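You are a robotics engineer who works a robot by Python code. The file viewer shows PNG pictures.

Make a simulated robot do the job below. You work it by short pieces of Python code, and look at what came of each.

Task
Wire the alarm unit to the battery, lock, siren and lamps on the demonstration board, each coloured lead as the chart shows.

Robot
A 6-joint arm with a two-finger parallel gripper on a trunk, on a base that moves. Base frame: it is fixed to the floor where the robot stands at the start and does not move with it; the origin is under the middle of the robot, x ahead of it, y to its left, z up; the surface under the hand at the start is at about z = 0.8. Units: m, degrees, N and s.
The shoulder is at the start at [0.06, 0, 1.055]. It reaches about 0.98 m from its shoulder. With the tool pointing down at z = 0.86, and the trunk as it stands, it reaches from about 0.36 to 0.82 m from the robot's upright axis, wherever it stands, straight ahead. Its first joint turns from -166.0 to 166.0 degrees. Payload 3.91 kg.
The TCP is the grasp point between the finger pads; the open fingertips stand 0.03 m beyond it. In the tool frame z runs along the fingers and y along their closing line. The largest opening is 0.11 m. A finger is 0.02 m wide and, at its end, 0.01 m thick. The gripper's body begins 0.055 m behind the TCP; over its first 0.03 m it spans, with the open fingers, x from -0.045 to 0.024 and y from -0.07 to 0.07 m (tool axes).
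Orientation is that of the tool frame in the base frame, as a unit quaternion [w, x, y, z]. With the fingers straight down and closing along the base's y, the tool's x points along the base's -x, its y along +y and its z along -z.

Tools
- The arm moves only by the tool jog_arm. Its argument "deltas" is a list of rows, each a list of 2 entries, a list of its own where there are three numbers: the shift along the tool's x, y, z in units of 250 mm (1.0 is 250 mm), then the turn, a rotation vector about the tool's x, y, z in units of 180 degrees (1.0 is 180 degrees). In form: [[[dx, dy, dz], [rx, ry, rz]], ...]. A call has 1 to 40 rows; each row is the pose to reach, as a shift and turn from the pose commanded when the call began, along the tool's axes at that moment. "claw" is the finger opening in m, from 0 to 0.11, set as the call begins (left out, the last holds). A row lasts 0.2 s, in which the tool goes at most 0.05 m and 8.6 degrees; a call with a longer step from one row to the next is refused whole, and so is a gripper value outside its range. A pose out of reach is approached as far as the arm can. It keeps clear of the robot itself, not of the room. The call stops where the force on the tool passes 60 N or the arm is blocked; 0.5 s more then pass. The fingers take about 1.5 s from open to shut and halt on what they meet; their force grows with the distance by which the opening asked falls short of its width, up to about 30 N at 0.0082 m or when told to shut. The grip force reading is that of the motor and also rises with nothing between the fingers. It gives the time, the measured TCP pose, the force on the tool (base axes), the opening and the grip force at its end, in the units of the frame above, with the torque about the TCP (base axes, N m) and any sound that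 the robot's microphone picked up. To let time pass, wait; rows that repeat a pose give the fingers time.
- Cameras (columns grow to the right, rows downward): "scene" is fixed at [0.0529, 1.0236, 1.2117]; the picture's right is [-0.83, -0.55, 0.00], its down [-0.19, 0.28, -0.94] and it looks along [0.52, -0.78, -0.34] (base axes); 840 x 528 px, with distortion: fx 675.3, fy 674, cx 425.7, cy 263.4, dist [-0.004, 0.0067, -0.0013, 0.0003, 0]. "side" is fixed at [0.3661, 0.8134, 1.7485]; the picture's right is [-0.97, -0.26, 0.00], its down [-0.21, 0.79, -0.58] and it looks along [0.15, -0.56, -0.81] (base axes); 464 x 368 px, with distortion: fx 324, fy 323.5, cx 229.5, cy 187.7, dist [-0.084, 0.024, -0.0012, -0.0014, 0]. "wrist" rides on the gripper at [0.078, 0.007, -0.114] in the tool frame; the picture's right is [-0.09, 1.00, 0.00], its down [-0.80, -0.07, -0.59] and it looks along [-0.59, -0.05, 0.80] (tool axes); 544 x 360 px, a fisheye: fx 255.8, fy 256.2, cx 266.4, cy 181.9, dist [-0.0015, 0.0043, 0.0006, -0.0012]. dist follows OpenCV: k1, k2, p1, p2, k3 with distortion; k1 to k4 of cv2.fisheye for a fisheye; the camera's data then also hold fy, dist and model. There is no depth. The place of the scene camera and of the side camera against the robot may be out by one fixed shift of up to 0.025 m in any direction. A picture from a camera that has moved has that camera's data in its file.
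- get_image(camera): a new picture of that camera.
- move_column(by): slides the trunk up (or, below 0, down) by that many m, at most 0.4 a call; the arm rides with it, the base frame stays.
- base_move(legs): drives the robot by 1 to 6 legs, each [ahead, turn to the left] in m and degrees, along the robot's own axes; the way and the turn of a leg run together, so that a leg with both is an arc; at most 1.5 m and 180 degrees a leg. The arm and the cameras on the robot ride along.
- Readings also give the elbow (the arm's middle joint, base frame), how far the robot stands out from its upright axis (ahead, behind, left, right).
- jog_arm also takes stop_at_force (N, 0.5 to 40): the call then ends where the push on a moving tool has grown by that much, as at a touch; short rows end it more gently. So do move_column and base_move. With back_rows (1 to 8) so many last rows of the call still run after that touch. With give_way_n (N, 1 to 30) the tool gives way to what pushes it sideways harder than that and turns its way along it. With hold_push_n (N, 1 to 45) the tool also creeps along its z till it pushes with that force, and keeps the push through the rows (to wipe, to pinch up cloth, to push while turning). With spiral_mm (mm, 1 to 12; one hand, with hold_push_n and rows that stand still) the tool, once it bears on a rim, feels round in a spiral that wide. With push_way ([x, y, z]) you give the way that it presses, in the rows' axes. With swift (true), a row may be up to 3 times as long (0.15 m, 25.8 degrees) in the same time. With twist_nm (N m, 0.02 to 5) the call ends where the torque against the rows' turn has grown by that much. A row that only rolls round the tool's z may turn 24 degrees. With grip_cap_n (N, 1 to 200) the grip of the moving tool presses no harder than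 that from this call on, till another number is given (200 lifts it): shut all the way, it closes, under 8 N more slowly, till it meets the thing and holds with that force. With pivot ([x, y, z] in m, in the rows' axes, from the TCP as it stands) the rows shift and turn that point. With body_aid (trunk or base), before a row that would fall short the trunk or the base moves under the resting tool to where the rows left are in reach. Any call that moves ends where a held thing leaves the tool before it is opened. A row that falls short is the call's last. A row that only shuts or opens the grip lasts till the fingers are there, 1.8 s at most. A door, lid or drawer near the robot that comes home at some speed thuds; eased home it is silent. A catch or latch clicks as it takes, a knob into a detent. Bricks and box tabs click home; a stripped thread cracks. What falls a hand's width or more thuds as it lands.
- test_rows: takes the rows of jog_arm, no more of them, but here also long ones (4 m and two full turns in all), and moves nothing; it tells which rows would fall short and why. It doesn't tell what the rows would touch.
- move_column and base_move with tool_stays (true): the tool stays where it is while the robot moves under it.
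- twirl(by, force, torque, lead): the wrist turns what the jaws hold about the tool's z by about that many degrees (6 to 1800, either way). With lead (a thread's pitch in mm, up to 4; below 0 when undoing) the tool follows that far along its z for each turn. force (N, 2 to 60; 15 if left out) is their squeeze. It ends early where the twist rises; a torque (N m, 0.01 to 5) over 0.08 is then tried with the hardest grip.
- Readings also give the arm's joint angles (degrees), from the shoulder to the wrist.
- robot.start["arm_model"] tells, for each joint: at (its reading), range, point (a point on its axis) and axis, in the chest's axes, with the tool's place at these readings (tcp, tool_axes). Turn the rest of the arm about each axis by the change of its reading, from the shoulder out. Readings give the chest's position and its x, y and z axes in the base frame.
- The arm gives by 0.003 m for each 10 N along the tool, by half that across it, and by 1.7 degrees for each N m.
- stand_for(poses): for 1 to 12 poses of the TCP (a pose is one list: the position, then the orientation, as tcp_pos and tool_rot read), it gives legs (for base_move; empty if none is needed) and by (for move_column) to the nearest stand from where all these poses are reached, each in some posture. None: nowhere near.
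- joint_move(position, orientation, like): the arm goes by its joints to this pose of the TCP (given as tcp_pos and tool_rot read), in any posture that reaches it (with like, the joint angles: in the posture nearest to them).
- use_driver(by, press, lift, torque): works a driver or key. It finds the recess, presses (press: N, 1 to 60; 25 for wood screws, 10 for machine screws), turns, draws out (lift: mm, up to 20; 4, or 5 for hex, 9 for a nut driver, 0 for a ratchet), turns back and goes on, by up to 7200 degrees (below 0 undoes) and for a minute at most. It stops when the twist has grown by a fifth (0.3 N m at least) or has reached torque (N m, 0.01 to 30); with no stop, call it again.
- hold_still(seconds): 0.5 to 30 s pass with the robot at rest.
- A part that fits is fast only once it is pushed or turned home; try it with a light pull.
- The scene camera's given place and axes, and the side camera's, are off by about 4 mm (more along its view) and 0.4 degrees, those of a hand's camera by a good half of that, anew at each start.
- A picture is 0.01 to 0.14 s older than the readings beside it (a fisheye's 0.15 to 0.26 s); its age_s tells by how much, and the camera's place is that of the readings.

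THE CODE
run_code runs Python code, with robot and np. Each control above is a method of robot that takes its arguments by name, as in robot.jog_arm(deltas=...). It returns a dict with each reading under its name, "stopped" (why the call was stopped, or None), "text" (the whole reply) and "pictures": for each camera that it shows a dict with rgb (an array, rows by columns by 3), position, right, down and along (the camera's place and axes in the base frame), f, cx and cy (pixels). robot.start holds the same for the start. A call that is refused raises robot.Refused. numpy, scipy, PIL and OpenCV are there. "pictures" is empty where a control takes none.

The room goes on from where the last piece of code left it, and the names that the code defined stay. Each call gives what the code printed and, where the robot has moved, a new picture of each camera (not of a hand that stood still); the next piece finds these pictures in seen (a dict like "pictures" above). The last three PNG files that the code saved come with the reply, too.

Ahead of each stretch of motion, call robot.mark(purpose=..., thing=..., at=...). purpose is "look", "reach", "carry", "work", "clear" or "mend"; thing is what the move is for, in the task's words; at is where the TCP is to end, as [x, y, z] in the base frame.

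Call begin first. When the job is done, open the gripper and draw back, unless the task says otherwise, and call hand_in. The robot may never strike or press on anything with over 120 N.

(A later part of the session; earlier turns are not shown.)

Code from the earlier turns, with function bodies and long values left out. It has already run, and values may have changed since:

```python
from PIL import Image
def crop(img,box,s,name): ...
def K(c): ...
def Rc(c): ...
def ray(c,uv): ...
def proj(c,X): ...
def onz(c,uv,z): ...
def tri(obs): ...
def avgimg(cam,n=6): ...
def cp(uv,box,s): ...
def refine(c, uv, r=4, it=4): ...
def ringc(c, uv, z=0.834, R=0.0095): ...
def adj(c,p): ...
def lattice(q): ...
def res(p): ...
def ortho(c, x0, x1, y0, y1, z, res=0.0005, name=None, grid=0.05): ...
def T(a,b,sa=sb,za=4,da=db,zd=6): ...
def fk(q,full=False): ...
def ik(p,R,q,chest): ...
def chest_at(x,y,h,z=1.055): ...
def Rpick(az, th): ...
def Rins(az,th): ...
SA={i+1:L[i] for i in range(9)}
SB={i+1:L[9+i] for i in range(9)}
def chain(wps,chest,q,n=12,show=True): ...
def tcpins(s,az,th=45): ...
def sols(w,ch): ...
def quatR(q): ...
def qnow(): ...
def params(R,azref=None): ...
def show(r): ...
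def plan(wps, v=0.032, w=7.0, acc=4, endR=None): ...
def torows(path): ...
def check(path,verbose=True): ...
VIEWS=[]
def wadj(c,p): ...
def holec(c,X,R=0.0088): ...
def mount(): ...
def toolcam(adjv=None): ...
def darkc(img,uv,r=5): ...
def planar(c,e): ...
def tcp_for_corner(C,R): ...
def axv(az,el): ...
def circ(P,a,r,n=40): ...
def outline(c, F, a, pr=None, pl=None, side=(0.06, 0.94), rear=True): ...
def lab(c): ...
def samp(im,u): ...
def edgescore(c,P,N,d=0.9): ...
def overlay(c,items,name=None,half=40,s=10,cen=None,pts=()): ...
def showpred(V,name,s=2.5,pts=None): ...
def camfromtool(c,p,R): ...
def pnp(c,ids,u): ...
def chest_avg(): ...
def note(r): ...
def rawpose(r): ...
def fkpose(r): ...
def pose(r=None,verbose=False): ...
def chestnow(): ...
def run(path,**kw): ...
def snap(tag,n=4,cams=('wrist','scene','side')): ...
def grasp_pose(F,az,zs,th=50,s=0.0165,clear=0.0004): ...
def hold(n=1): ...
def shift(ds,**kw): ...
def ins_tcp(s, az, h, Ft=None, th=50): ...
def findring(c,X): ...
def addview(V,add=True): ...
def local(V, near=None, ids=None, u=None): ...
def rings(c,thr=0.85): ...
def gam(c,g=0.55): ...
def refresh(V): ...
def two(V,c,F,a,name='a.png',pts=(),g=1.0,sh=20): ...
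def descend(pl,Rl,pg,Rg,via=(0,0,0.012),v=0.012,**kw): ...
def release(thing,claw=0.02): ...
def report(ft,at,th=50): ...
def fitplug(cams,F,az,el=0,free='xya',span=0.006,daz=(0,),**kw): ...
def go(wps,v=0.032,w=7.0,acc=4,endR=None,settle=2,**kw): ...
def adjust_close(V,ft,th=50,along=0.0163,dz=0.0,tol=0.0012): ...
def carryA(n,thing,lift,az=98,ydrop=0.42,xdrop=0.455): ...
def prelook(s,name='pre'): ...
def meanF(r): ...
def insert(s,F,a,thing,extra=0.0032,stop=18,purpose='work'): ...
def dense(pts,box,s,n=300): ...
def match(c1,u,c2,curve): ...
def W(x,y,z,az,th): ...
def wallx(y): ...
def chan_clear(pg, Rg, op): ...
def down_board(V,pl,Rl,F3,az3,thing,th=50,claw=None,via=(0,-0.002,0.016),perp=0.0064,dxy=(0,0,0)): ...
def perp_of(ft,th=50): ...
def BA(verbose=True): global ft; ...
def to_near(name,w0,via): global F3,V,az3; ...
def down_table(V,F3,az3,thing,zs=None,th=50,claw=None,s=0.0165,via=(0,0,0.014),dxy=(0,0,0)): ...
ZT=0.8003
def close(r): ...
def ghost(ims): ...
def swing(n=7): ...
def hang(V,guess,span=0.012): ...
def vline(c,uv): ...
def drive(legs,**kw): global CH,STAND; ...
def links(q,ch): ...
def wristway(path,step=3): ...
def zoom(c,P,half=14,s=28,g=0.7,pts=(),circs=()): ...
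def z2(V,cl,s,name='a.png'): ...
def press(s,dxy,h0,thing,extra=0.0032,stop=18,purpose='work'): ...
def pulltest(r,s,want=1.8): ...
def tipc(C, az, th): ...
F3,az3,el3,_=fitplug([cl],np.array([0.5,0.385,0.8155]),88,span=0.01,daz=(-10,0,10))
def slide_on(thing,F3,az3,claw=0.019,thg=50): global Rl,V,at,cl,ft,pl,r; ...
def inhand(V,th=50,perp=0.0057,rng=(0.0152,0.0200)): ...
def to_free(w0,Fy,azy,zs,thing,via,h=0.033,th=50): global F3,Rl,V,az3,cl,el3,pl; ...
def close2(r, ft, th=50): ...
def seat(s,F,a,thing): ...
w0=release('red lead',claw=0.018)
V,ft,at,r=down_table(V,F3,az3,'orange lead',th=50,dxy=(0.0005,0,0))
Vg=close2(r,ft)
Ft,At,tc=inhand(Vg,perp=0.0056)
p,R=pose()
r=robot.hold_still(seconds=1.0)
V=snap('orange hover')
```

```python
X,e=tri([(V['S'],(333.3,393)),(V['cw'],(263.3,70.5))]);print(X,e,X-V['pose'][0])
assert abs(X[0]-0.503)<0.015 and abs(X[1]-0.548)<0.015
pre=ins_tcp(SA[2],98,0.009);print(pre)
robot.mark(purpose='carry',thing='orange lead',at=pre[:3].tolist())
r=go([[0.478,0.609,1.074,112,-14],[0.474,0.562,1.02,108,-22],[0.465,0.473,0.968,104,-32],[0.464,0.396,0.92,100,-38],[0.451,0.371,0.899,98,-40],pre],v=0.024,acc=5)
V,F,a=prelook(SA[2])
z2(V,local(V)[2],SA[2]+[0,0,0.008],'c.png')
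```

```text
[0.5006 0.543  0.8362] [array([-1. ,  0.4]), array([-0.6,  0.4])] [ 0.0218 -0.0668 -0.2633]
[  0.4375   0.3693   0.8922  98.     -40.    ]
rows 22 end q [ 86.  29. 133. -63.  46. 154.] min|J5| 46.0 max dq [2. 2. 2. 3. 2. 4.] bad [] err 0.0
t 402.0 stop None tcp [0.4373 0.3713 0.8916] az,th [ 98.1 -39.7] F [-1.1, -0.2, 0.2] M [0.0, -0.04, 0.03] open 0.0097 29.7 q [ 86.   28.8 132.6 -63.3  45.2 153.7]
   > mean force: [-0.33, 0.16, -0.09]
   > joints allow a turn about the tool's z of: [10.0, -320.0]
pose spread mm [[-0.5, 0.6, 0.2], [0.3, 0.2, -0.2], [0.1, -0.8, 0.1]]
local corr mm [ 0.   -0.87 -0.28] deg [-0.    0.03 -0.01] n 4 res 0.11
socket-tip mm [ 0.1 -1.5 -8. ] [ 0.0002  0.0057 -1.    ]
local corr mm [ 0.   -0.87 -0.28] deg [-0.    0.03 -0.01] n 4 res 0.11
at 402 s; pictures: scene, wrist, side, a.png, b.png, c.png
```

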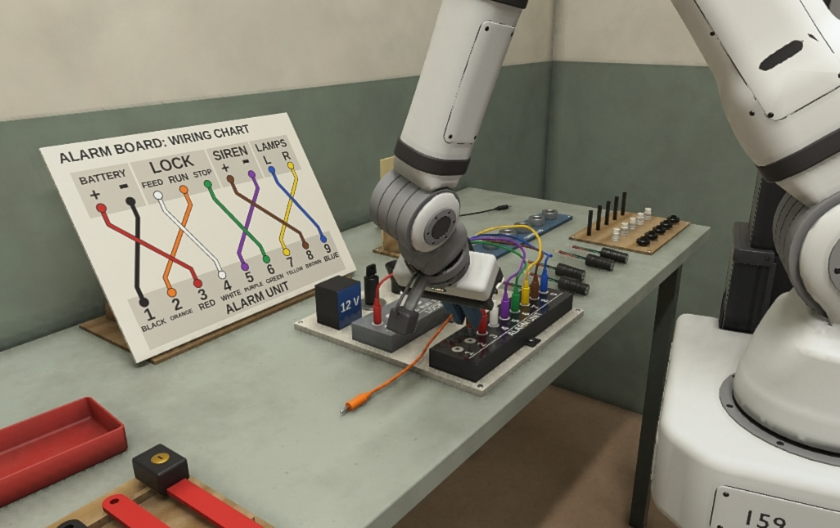

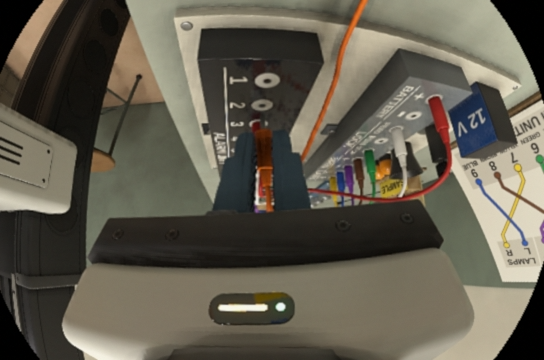

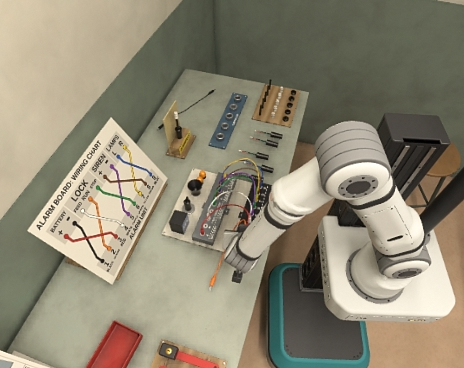

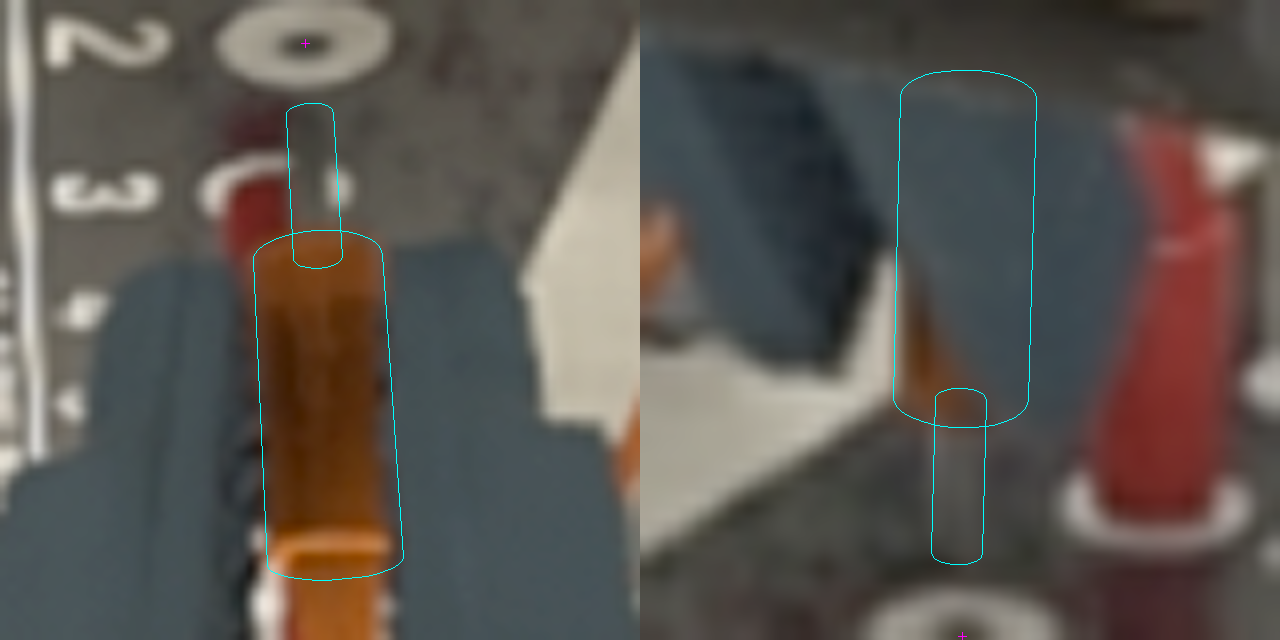

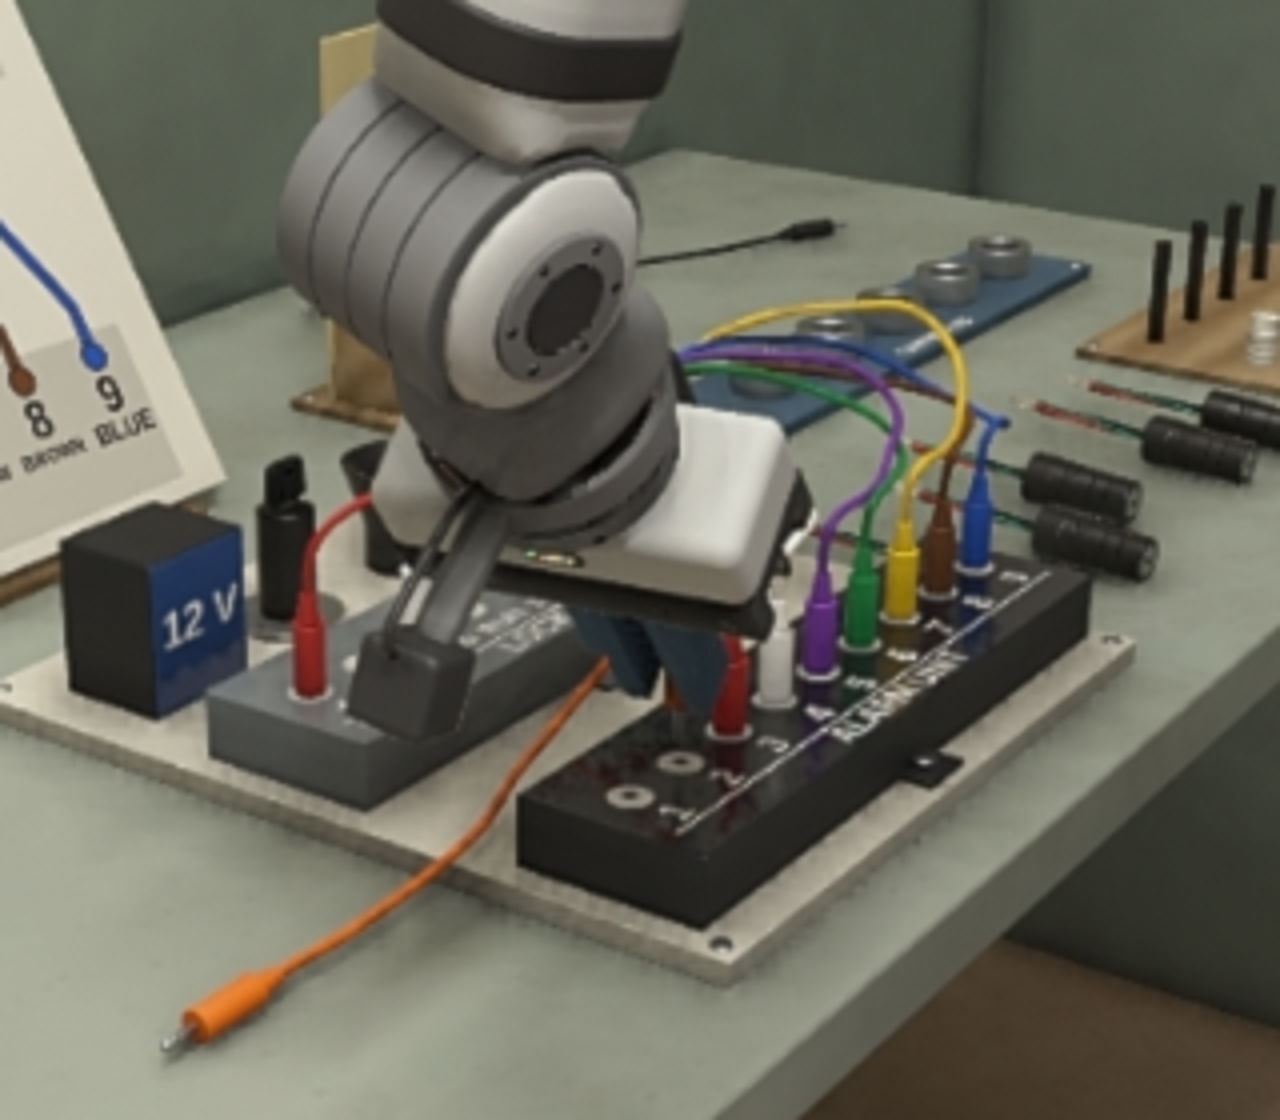

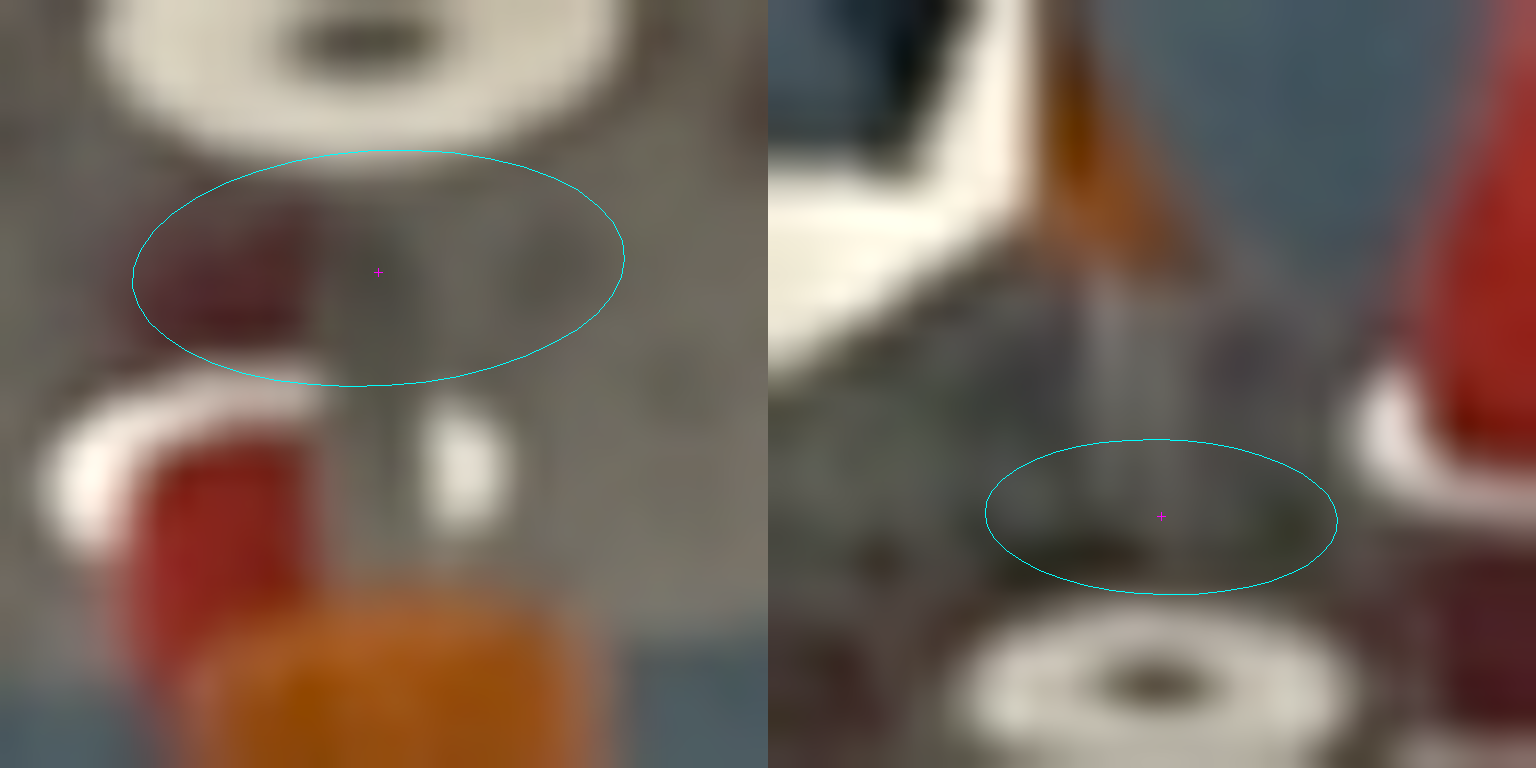

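```python
r=seat(SA[2],F+[-0.0001,0.0003,0],a,'orange lead')
V=snap('A2 in')
g0=onz(V['S'],(300+190/4,150+1028/4),0.8053);print(g0)
Fy,azy,ely,sc=fitplug([V['S'],V['D']],g0,85,0,free='xya',daz=(-8,0,8),span=0.006);print(Fy,azy,ely,sc)
Image.fromarray(np.hstack([overlay(V['S'],[(Fy,axv(azy,ely))],s=12,half=30),overlay(V['D'],[(Fy,axv(azy,ely))],s=24,half=15)])).save('b.png')
```

```text
t 404.4 stop None tcp [0.4374 0.3692 0.8689] az,th [ 98.  -40.4] F [-0.7, 1.1, 13.3] M [-0.27, 0.01, -0.02] open 0.0097 29.8 q [ 85.9  32.5 132.4 -66.8  44.5 158.6]
   > mean force: [-1.38, 1.04, 12.83]
   > joints allow a turn about the tool's z of: [10.0, -330.0]
   > heard: snap
pose spread mm [[0.1, 0.5, -0.4], [0.2, 0.8, 0.3], [-0.3, -1.4, 0.2]]
local corr mm [ 0.3  -0.36  0.49] deg [0.   0.02 0.  ] n 2 res 0.04
face-socket mm [ 0.4 -0.7 -0.1]
t 405.5 stop None tcp [0.4375 0.3686 0.87  ] az,th [ 98.1 -39.7] F [-0.1, 3.6, 0.5] M [0.08, -0.03, 0.01] open 0.0097 29.8 q [ 86.2  32.1 132.6 -66.8  43.8 158.2]
   > mean force: [0.16, 3.3, 0.42]
   > joints allow a turn about the tool's z of: [10.0, -330.0]
pose spread mm [[0.0, 0.6, -1.1], [0.2, 1.2, -0.1], [-0.2, -1.8, 1.2]]
local corr mm [ 0.23 -0.33 -0.28] deg [ 0.01  0.05 -0.01] n 2 res 0.05
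face-socket mm [ 0.4 -0.8 -0.1]
pose spread mm [[0.0, 0.6, -1.1], [0.2, 1.2, -0.1], [-0.2, -1.8, 1.2]]
[0.5018 0.5179 0.8053]
[0.5017 0.5158 0.8053] 87.41490583732237 0.0 65.57353
at 406 s; pictures: scene, wrist, side, a.png, b.png
```

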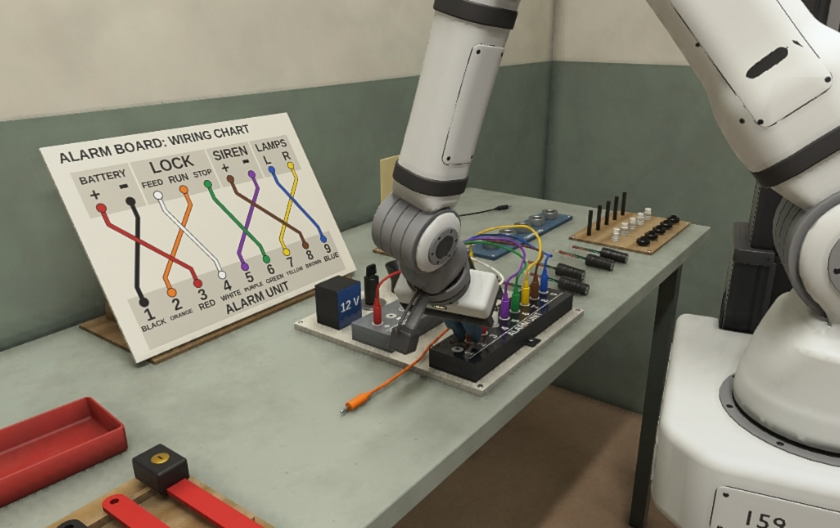

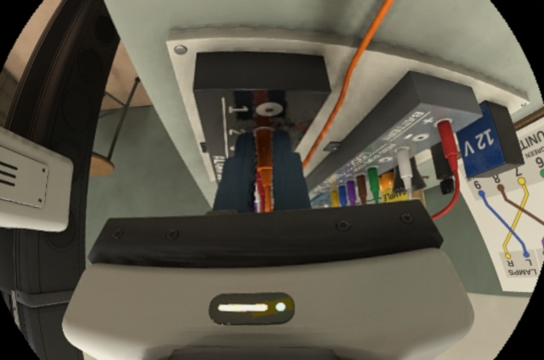

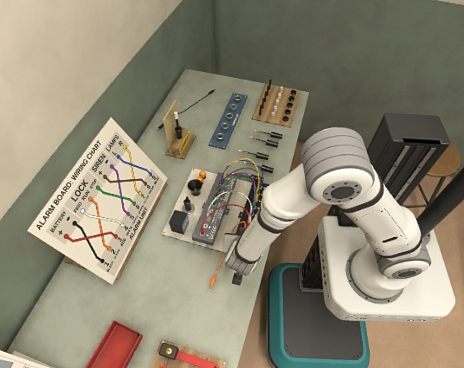

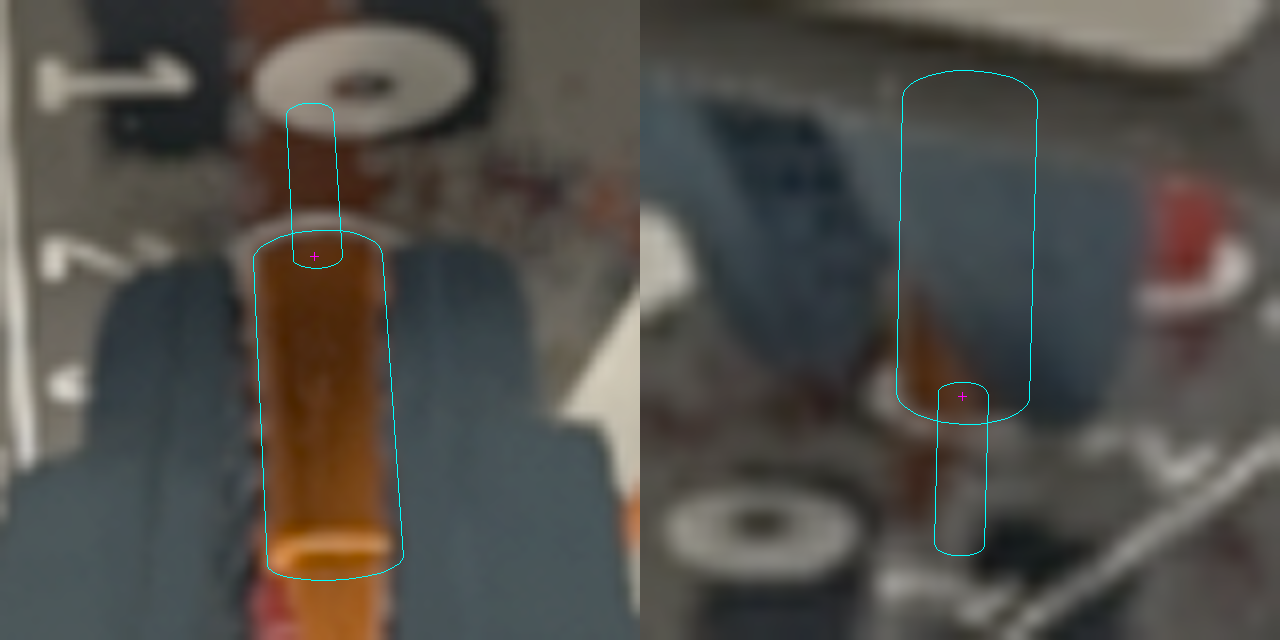

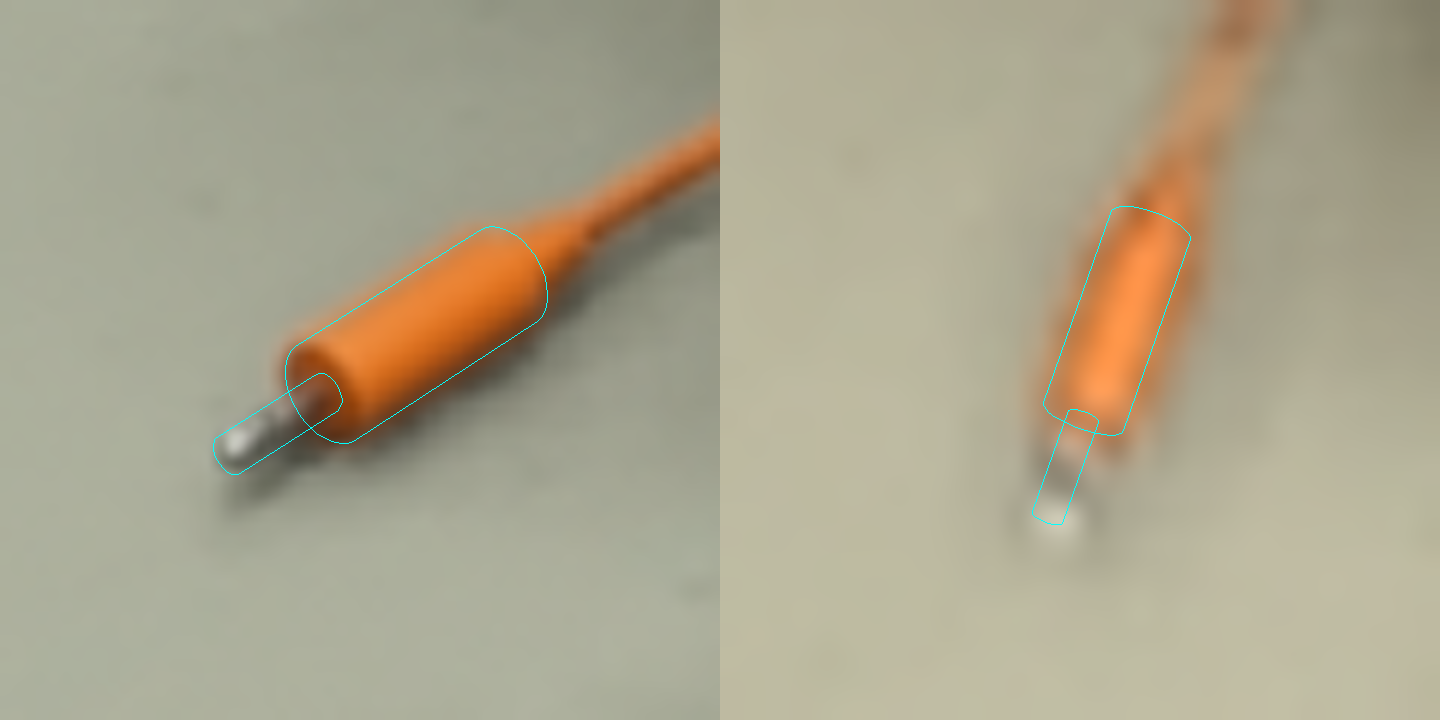

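```python
r=shift([[0,0.0003,0.0013]]*4)
assert 'pop' not in r['text'] and meanF(r)[2]<-1
w0=release('orange lead',claw=0.02)
F5,az5,el5=to_free(w0,Fy+[-0.0008,0.002,0],87,ZT,'orange lead',[[0.462,0.44,0.935,93,-10]],th=50)
```

```text
t 406.4 stop None tcp [0.4371 0.369  0.8698] az,th [ 98.1 -39.5] F [-0.6, 2.3, -7.2] M [0.2, 0.05, -0.03] open 0.0097 29.8 q [ 86.3  32.  132.6 -66.4  43.7 157.8]
   > mean force: [0.22, 1.39, -6.64]
   > joints allow a turn about the tool's z of: [10.0, -330.0]
t 407.7 stop None tcp [0.4366 0.3681 0.8706] az,th [ 98.1 -40. ] F [0.0, -0.7, -0.3] M [0.02, 0.01, -0.03] open 0.0197 0.1 q [ 86.2  32.  132.7 -66.8  44.  158.3]
   > joints allow a turn about the tool's z of: [10.0, -330.0]
rows 21 end q [112.  41. 120.  69.  55.  23.] min|J5| 35.0 max dq [ 2.  4.  2. 11.  4. 10.] bad [] err 0.0
t 412.0 stop None tcp [0.4998 0.4778 0.8601] az,th [87.  50.1] F [-0.4, 0.1, -0.3] M [0.02, -0.02, 0.01] open 0.0197 0.0 q [111.6  41.5 120.   68.7  54.8  22.8]
   > mean force: [0.09, 0.36, 0.05]
   > joints allow a turn about the tool's z of: [150.0, -190.0]
pose spread mm [[-0.4, -0.2, 0.2], [0.1, 0.3, -0.4], [0.3, -0.1, 0.2]]
flat fit [0.5008 0.5188 0.8053] 87.90513293529968
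free fit [0.5008 0.5179 0.8066] 87.80581230483524 0.11849666935482076
at 412 s; pictures: scene, wrist, side, a.png, c.png, b.png
```

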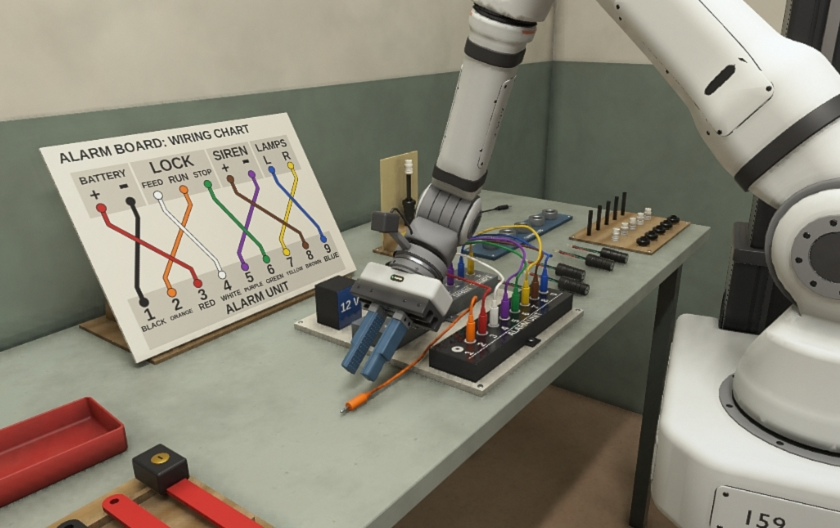

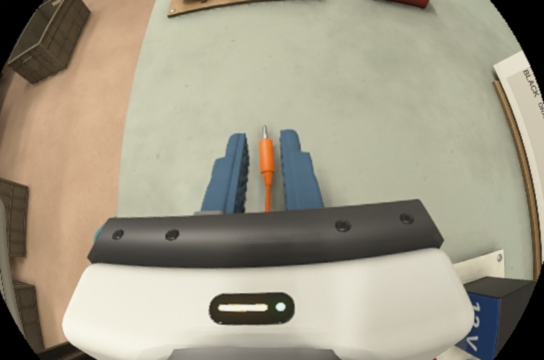

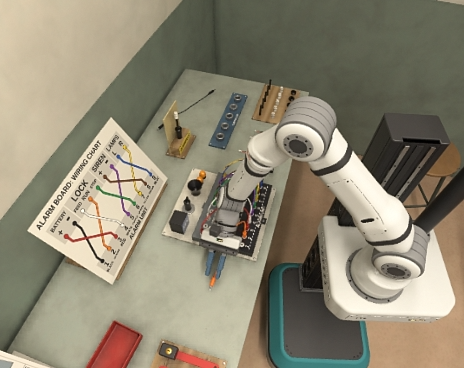

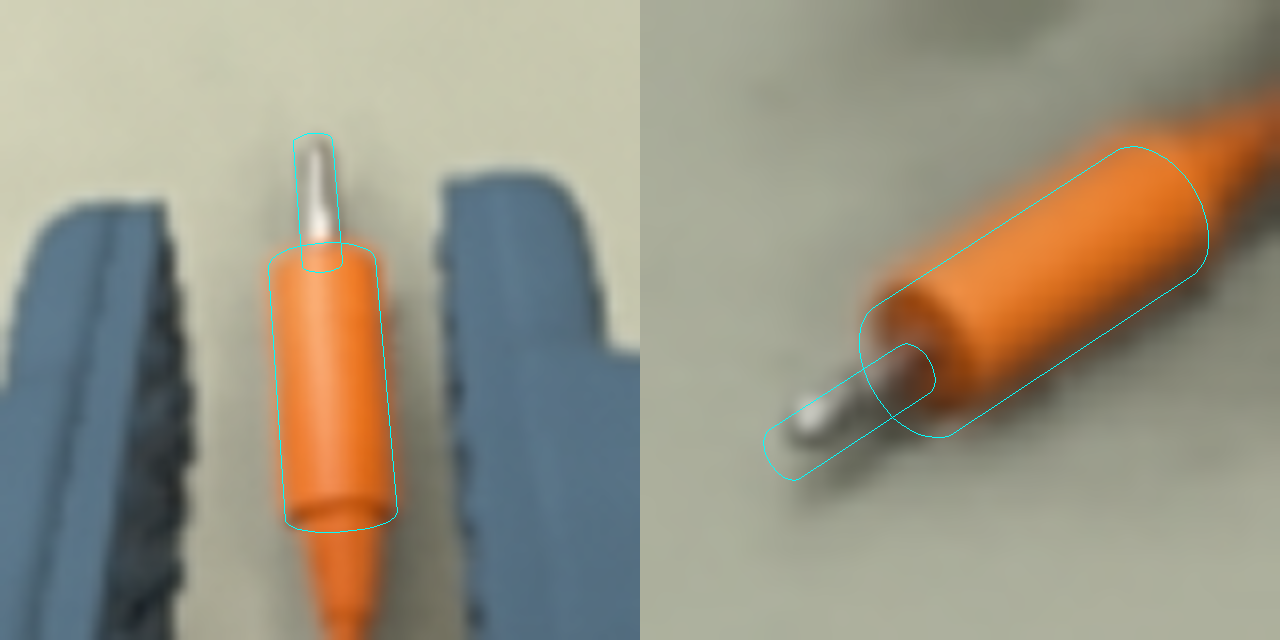

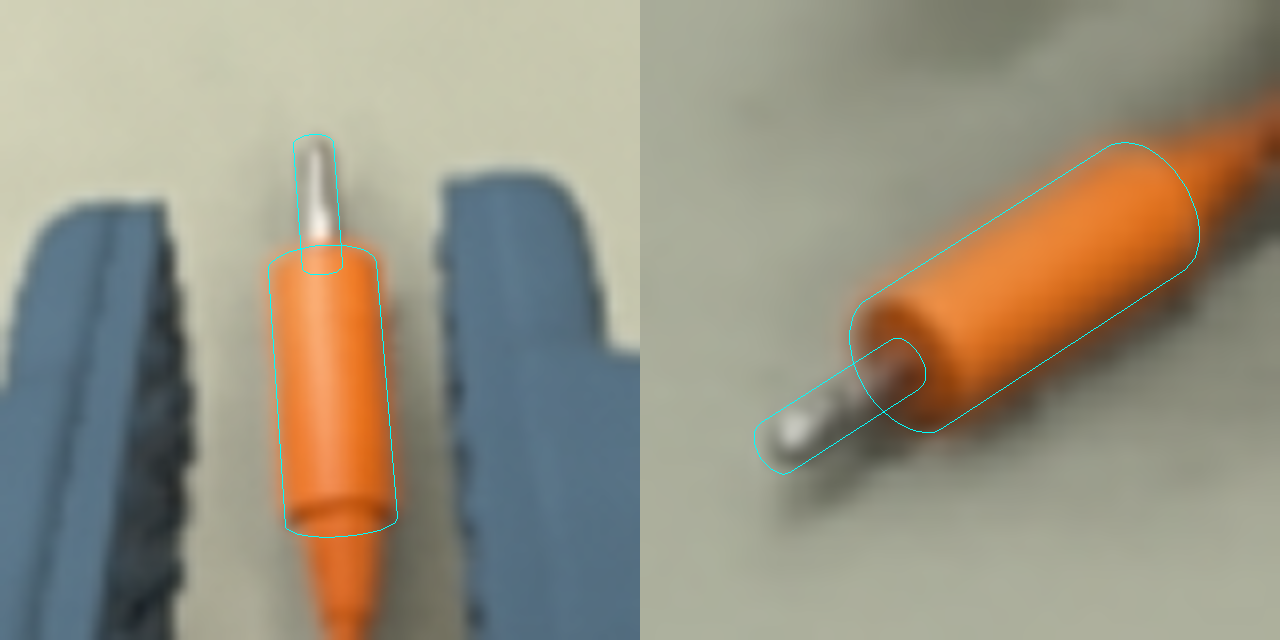

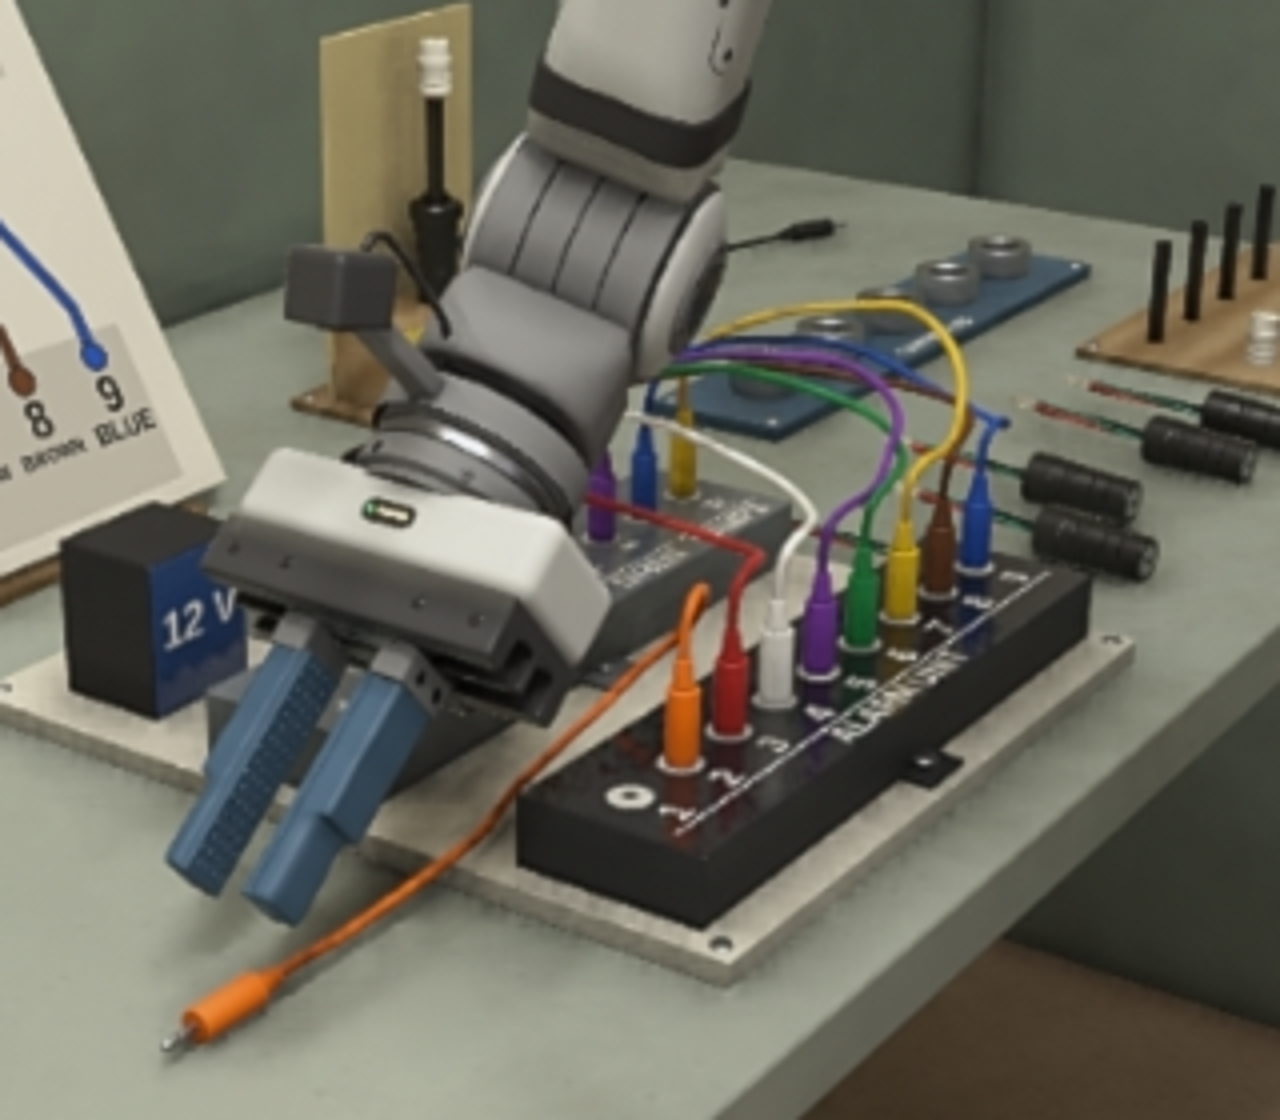

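```python
V,ft,at,r=down_table(V,F3,az3,'orange lead',th=50,s=0.0172)
assert abs(ft[1])<0.002 and perp_of(ft)>0.003
Vg=close2(r,ft);Ft,At,tc=inhand(Vg,perp=0.0056);overlay(tc,[(Ft,At)],'c.png')
p,R=pose()
for azb in (8,12,16):
    pre=ins_tcp(SB[4],azb,0.009)
    wps=[np.r_[p+[0,-0.008,0.04],87,48],[0.535,0.43,0.945,72,10],[0.595,0.37,0.972,44,-25],[0.617,0.308,0.96,azb+8,-38],pre+[0.022,0.004,0.02,0,0],pre]
    path=plan(wps);print(azb,pre,check(path),[np.round(q) for q in sols(ins_tcp(SB[4],azb,-0.018),chestnow())])
Vp=[v for v in VIEWS if v['tag']=='pre' and abs(v['pose'][0][0]-0.584)<0.003 and abs(v['pose'][0][1]-0.199)<0.003][-1]
print('key top',tri([(Vp['S'],(300+285/4,150+460/4)),(Vp['cw'],(55,91))]))
```

```text
t 413.6 stop None tcp [0.4989 0.4846 0.8272] az,th [87.7 50.1] F [-0.4, 0.6, -0.1] M [0.02, 0.04, -0.01] open 0.0197 0.1 q [110.7  45.9 119.   71.2  53.5  18.8]
   > mean force: [-0.15, -0.01, -0.26]
   > joints allow a turn about the tool's z of: [150.0, -190.0]
pose spread mm [[0.4, 0.5, -0.4], [0.3, 0.4, 0.5], [-0.6, -0.9, -0.1]]
in tool [0.0048 0.0005 0.0399] [0.6411 0.0119 0.7674] along 17.1 perp 4.9
target [0.4996 0.485  0.8272] got [0.4989 0.4846 0.8272]
t 414.4 stop None tcp [0.4989 0.4845 0.8268] az,th [87.7 50.1] F [-0.1, 0.1, 0.0] M [-0.03, 0.01, 0.01] open 0.0092 29.9 q [110.7  46.  119.   71.1  53.5  18.8]
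   > mean force: [0.4, 0.3, -0.1]
   > joints allow a turn about the tool's z of: [150.0, -190.0]
pose spread mm [[0.6, 0.5, -0.3], [-0.3, 0.5, 0.2], [-0.3, -1.0, 0.1]]
in tool [ 0.0052 -0.0004  0.0394] [0.6428 0.     0.766 ] along 17.0 perp 5.6
rows 25 end q [109.  57.  70. -10.  92. 167.] min|J5| 38.0 max dq [ 2.  5.  5. 11.  6. 13.] bad [] err 0.0
8 [  0.5886   0.2872   0.8926   8.     -40.    ] True [array([109.,  59.,  70., -10.,  90., 168.])]
rows 25 end q [109.  56.  71. -12.  91. 165.] min|J5| 38.0 max dq [ 2.  5.  5. 10.  6. 13.] bad [] err 0.0
12 [  0.5884   0.2886   0.8926  12.     -40.    ] True [array([109.,  59.,  71., -12.,  89., 165.])]
rows 24 end q [108.  56.  72. -14.  90. 163.] min|J5| 38.0 max dq [ 2.  5.  6. 11.  6. 13.] bad [] err 0.0
16 [  0.5881   0.2901   0.8926  16.     -40.    ] True [array([108.,  58.,  72., -14.,  87., 163.])]
key top (array([0.6513, 0.2812, 0.8758]), [array([-0.4,  0. ]), array([1.2, 0.4])])
at 414 s; pictures: scene, wrist, side, c.png
```

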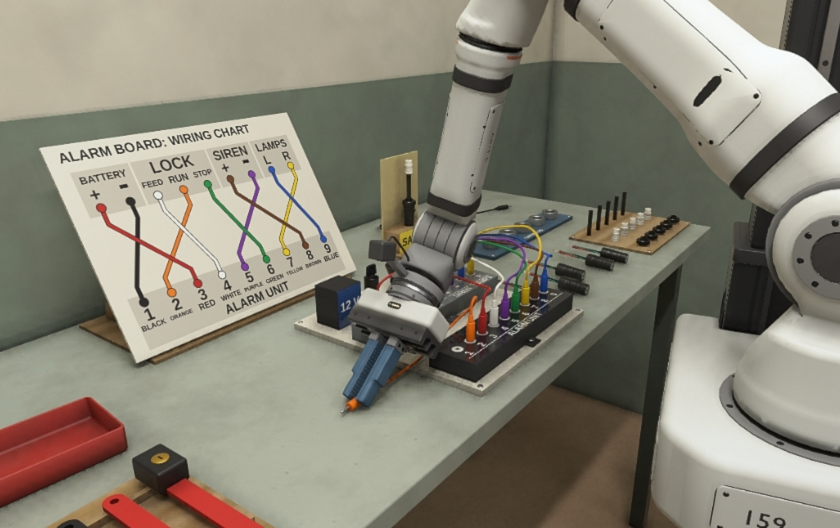

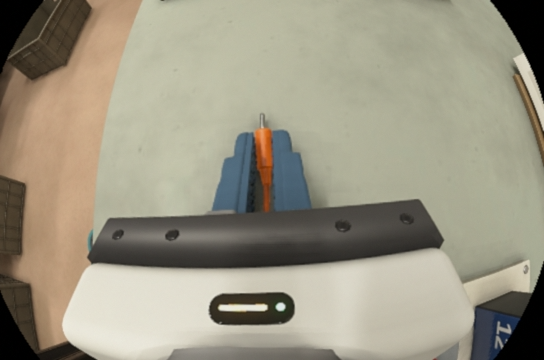

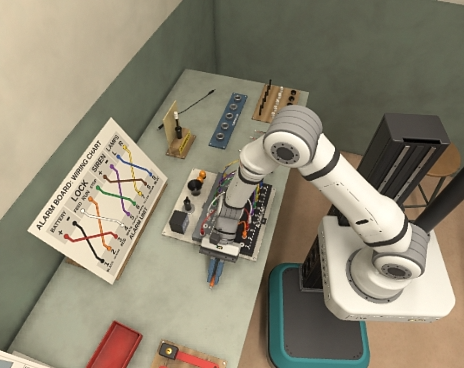

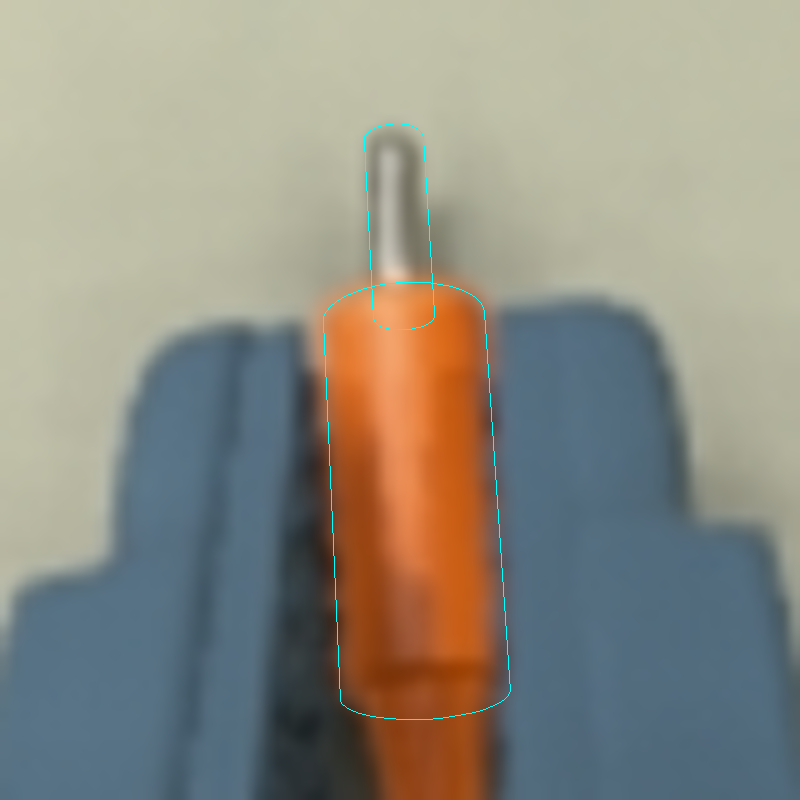

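```python
azb=12;pre=ins_tcp(SB[4],azb,0.009)
wps=[np.r_[p+[0,-0.008,0.04],87,48],[0.535,0.43,0.945,72,10],[0.595,0.37,0.972,44,-25],[0.617,0.308,0.96,azb+8,-38],pre+[0.022,0.004,0.02,0,0],pre]
robot.mark(purpose='carry',thing='orange lead',at=pre[:3].tolist())
r=go(wps,v=0.028)
V,F,a=prelook(SB[4])
z2(V,local(V)[2],SB[4]+[0,0,0.008],'c.png')
```

```text
rows 27 end q [109.  56.  71. -12.  91. 165.] min|J5| 38.0 max dq [ 2.  5.  5. 11.  6. 14.] bad [] err 0.0
t 419.9 stop None tcp [0.5892 0.2896 0.8941] az,th [ 12.2 -40. ] F [0.5, 0.0, 0.5] M [0.03, -0.01, -0.01] open 0.0092 30.3 q [108.3  56.2  71.2 -12.3  90.9 164.9]
   > mean force: [0.38, -0.05, 0.16]
   > joints allow a turn about the tool's z of: [0.0, -330.0]
pose spread mm [[-0.9, 0.1, 0.2], [-0.2, 1.1, 0.6], [1.2, -1.2, -0.8]]
local corr mm [-1.08 -0.44  0.33] deg [0.05 0.06 0.12] n 3 res 0.1
socket-tip mm [  0.2  -0.4 -10.8] [-0.     -0.0012 -1.    ]
local corr mm [-1.08 -0.44  0.33] deg [0.05 0.06 0.12] n 3 res 0.1
at 420 s; pictures: scene, wrist, side, a.png, b.png, c.png
```

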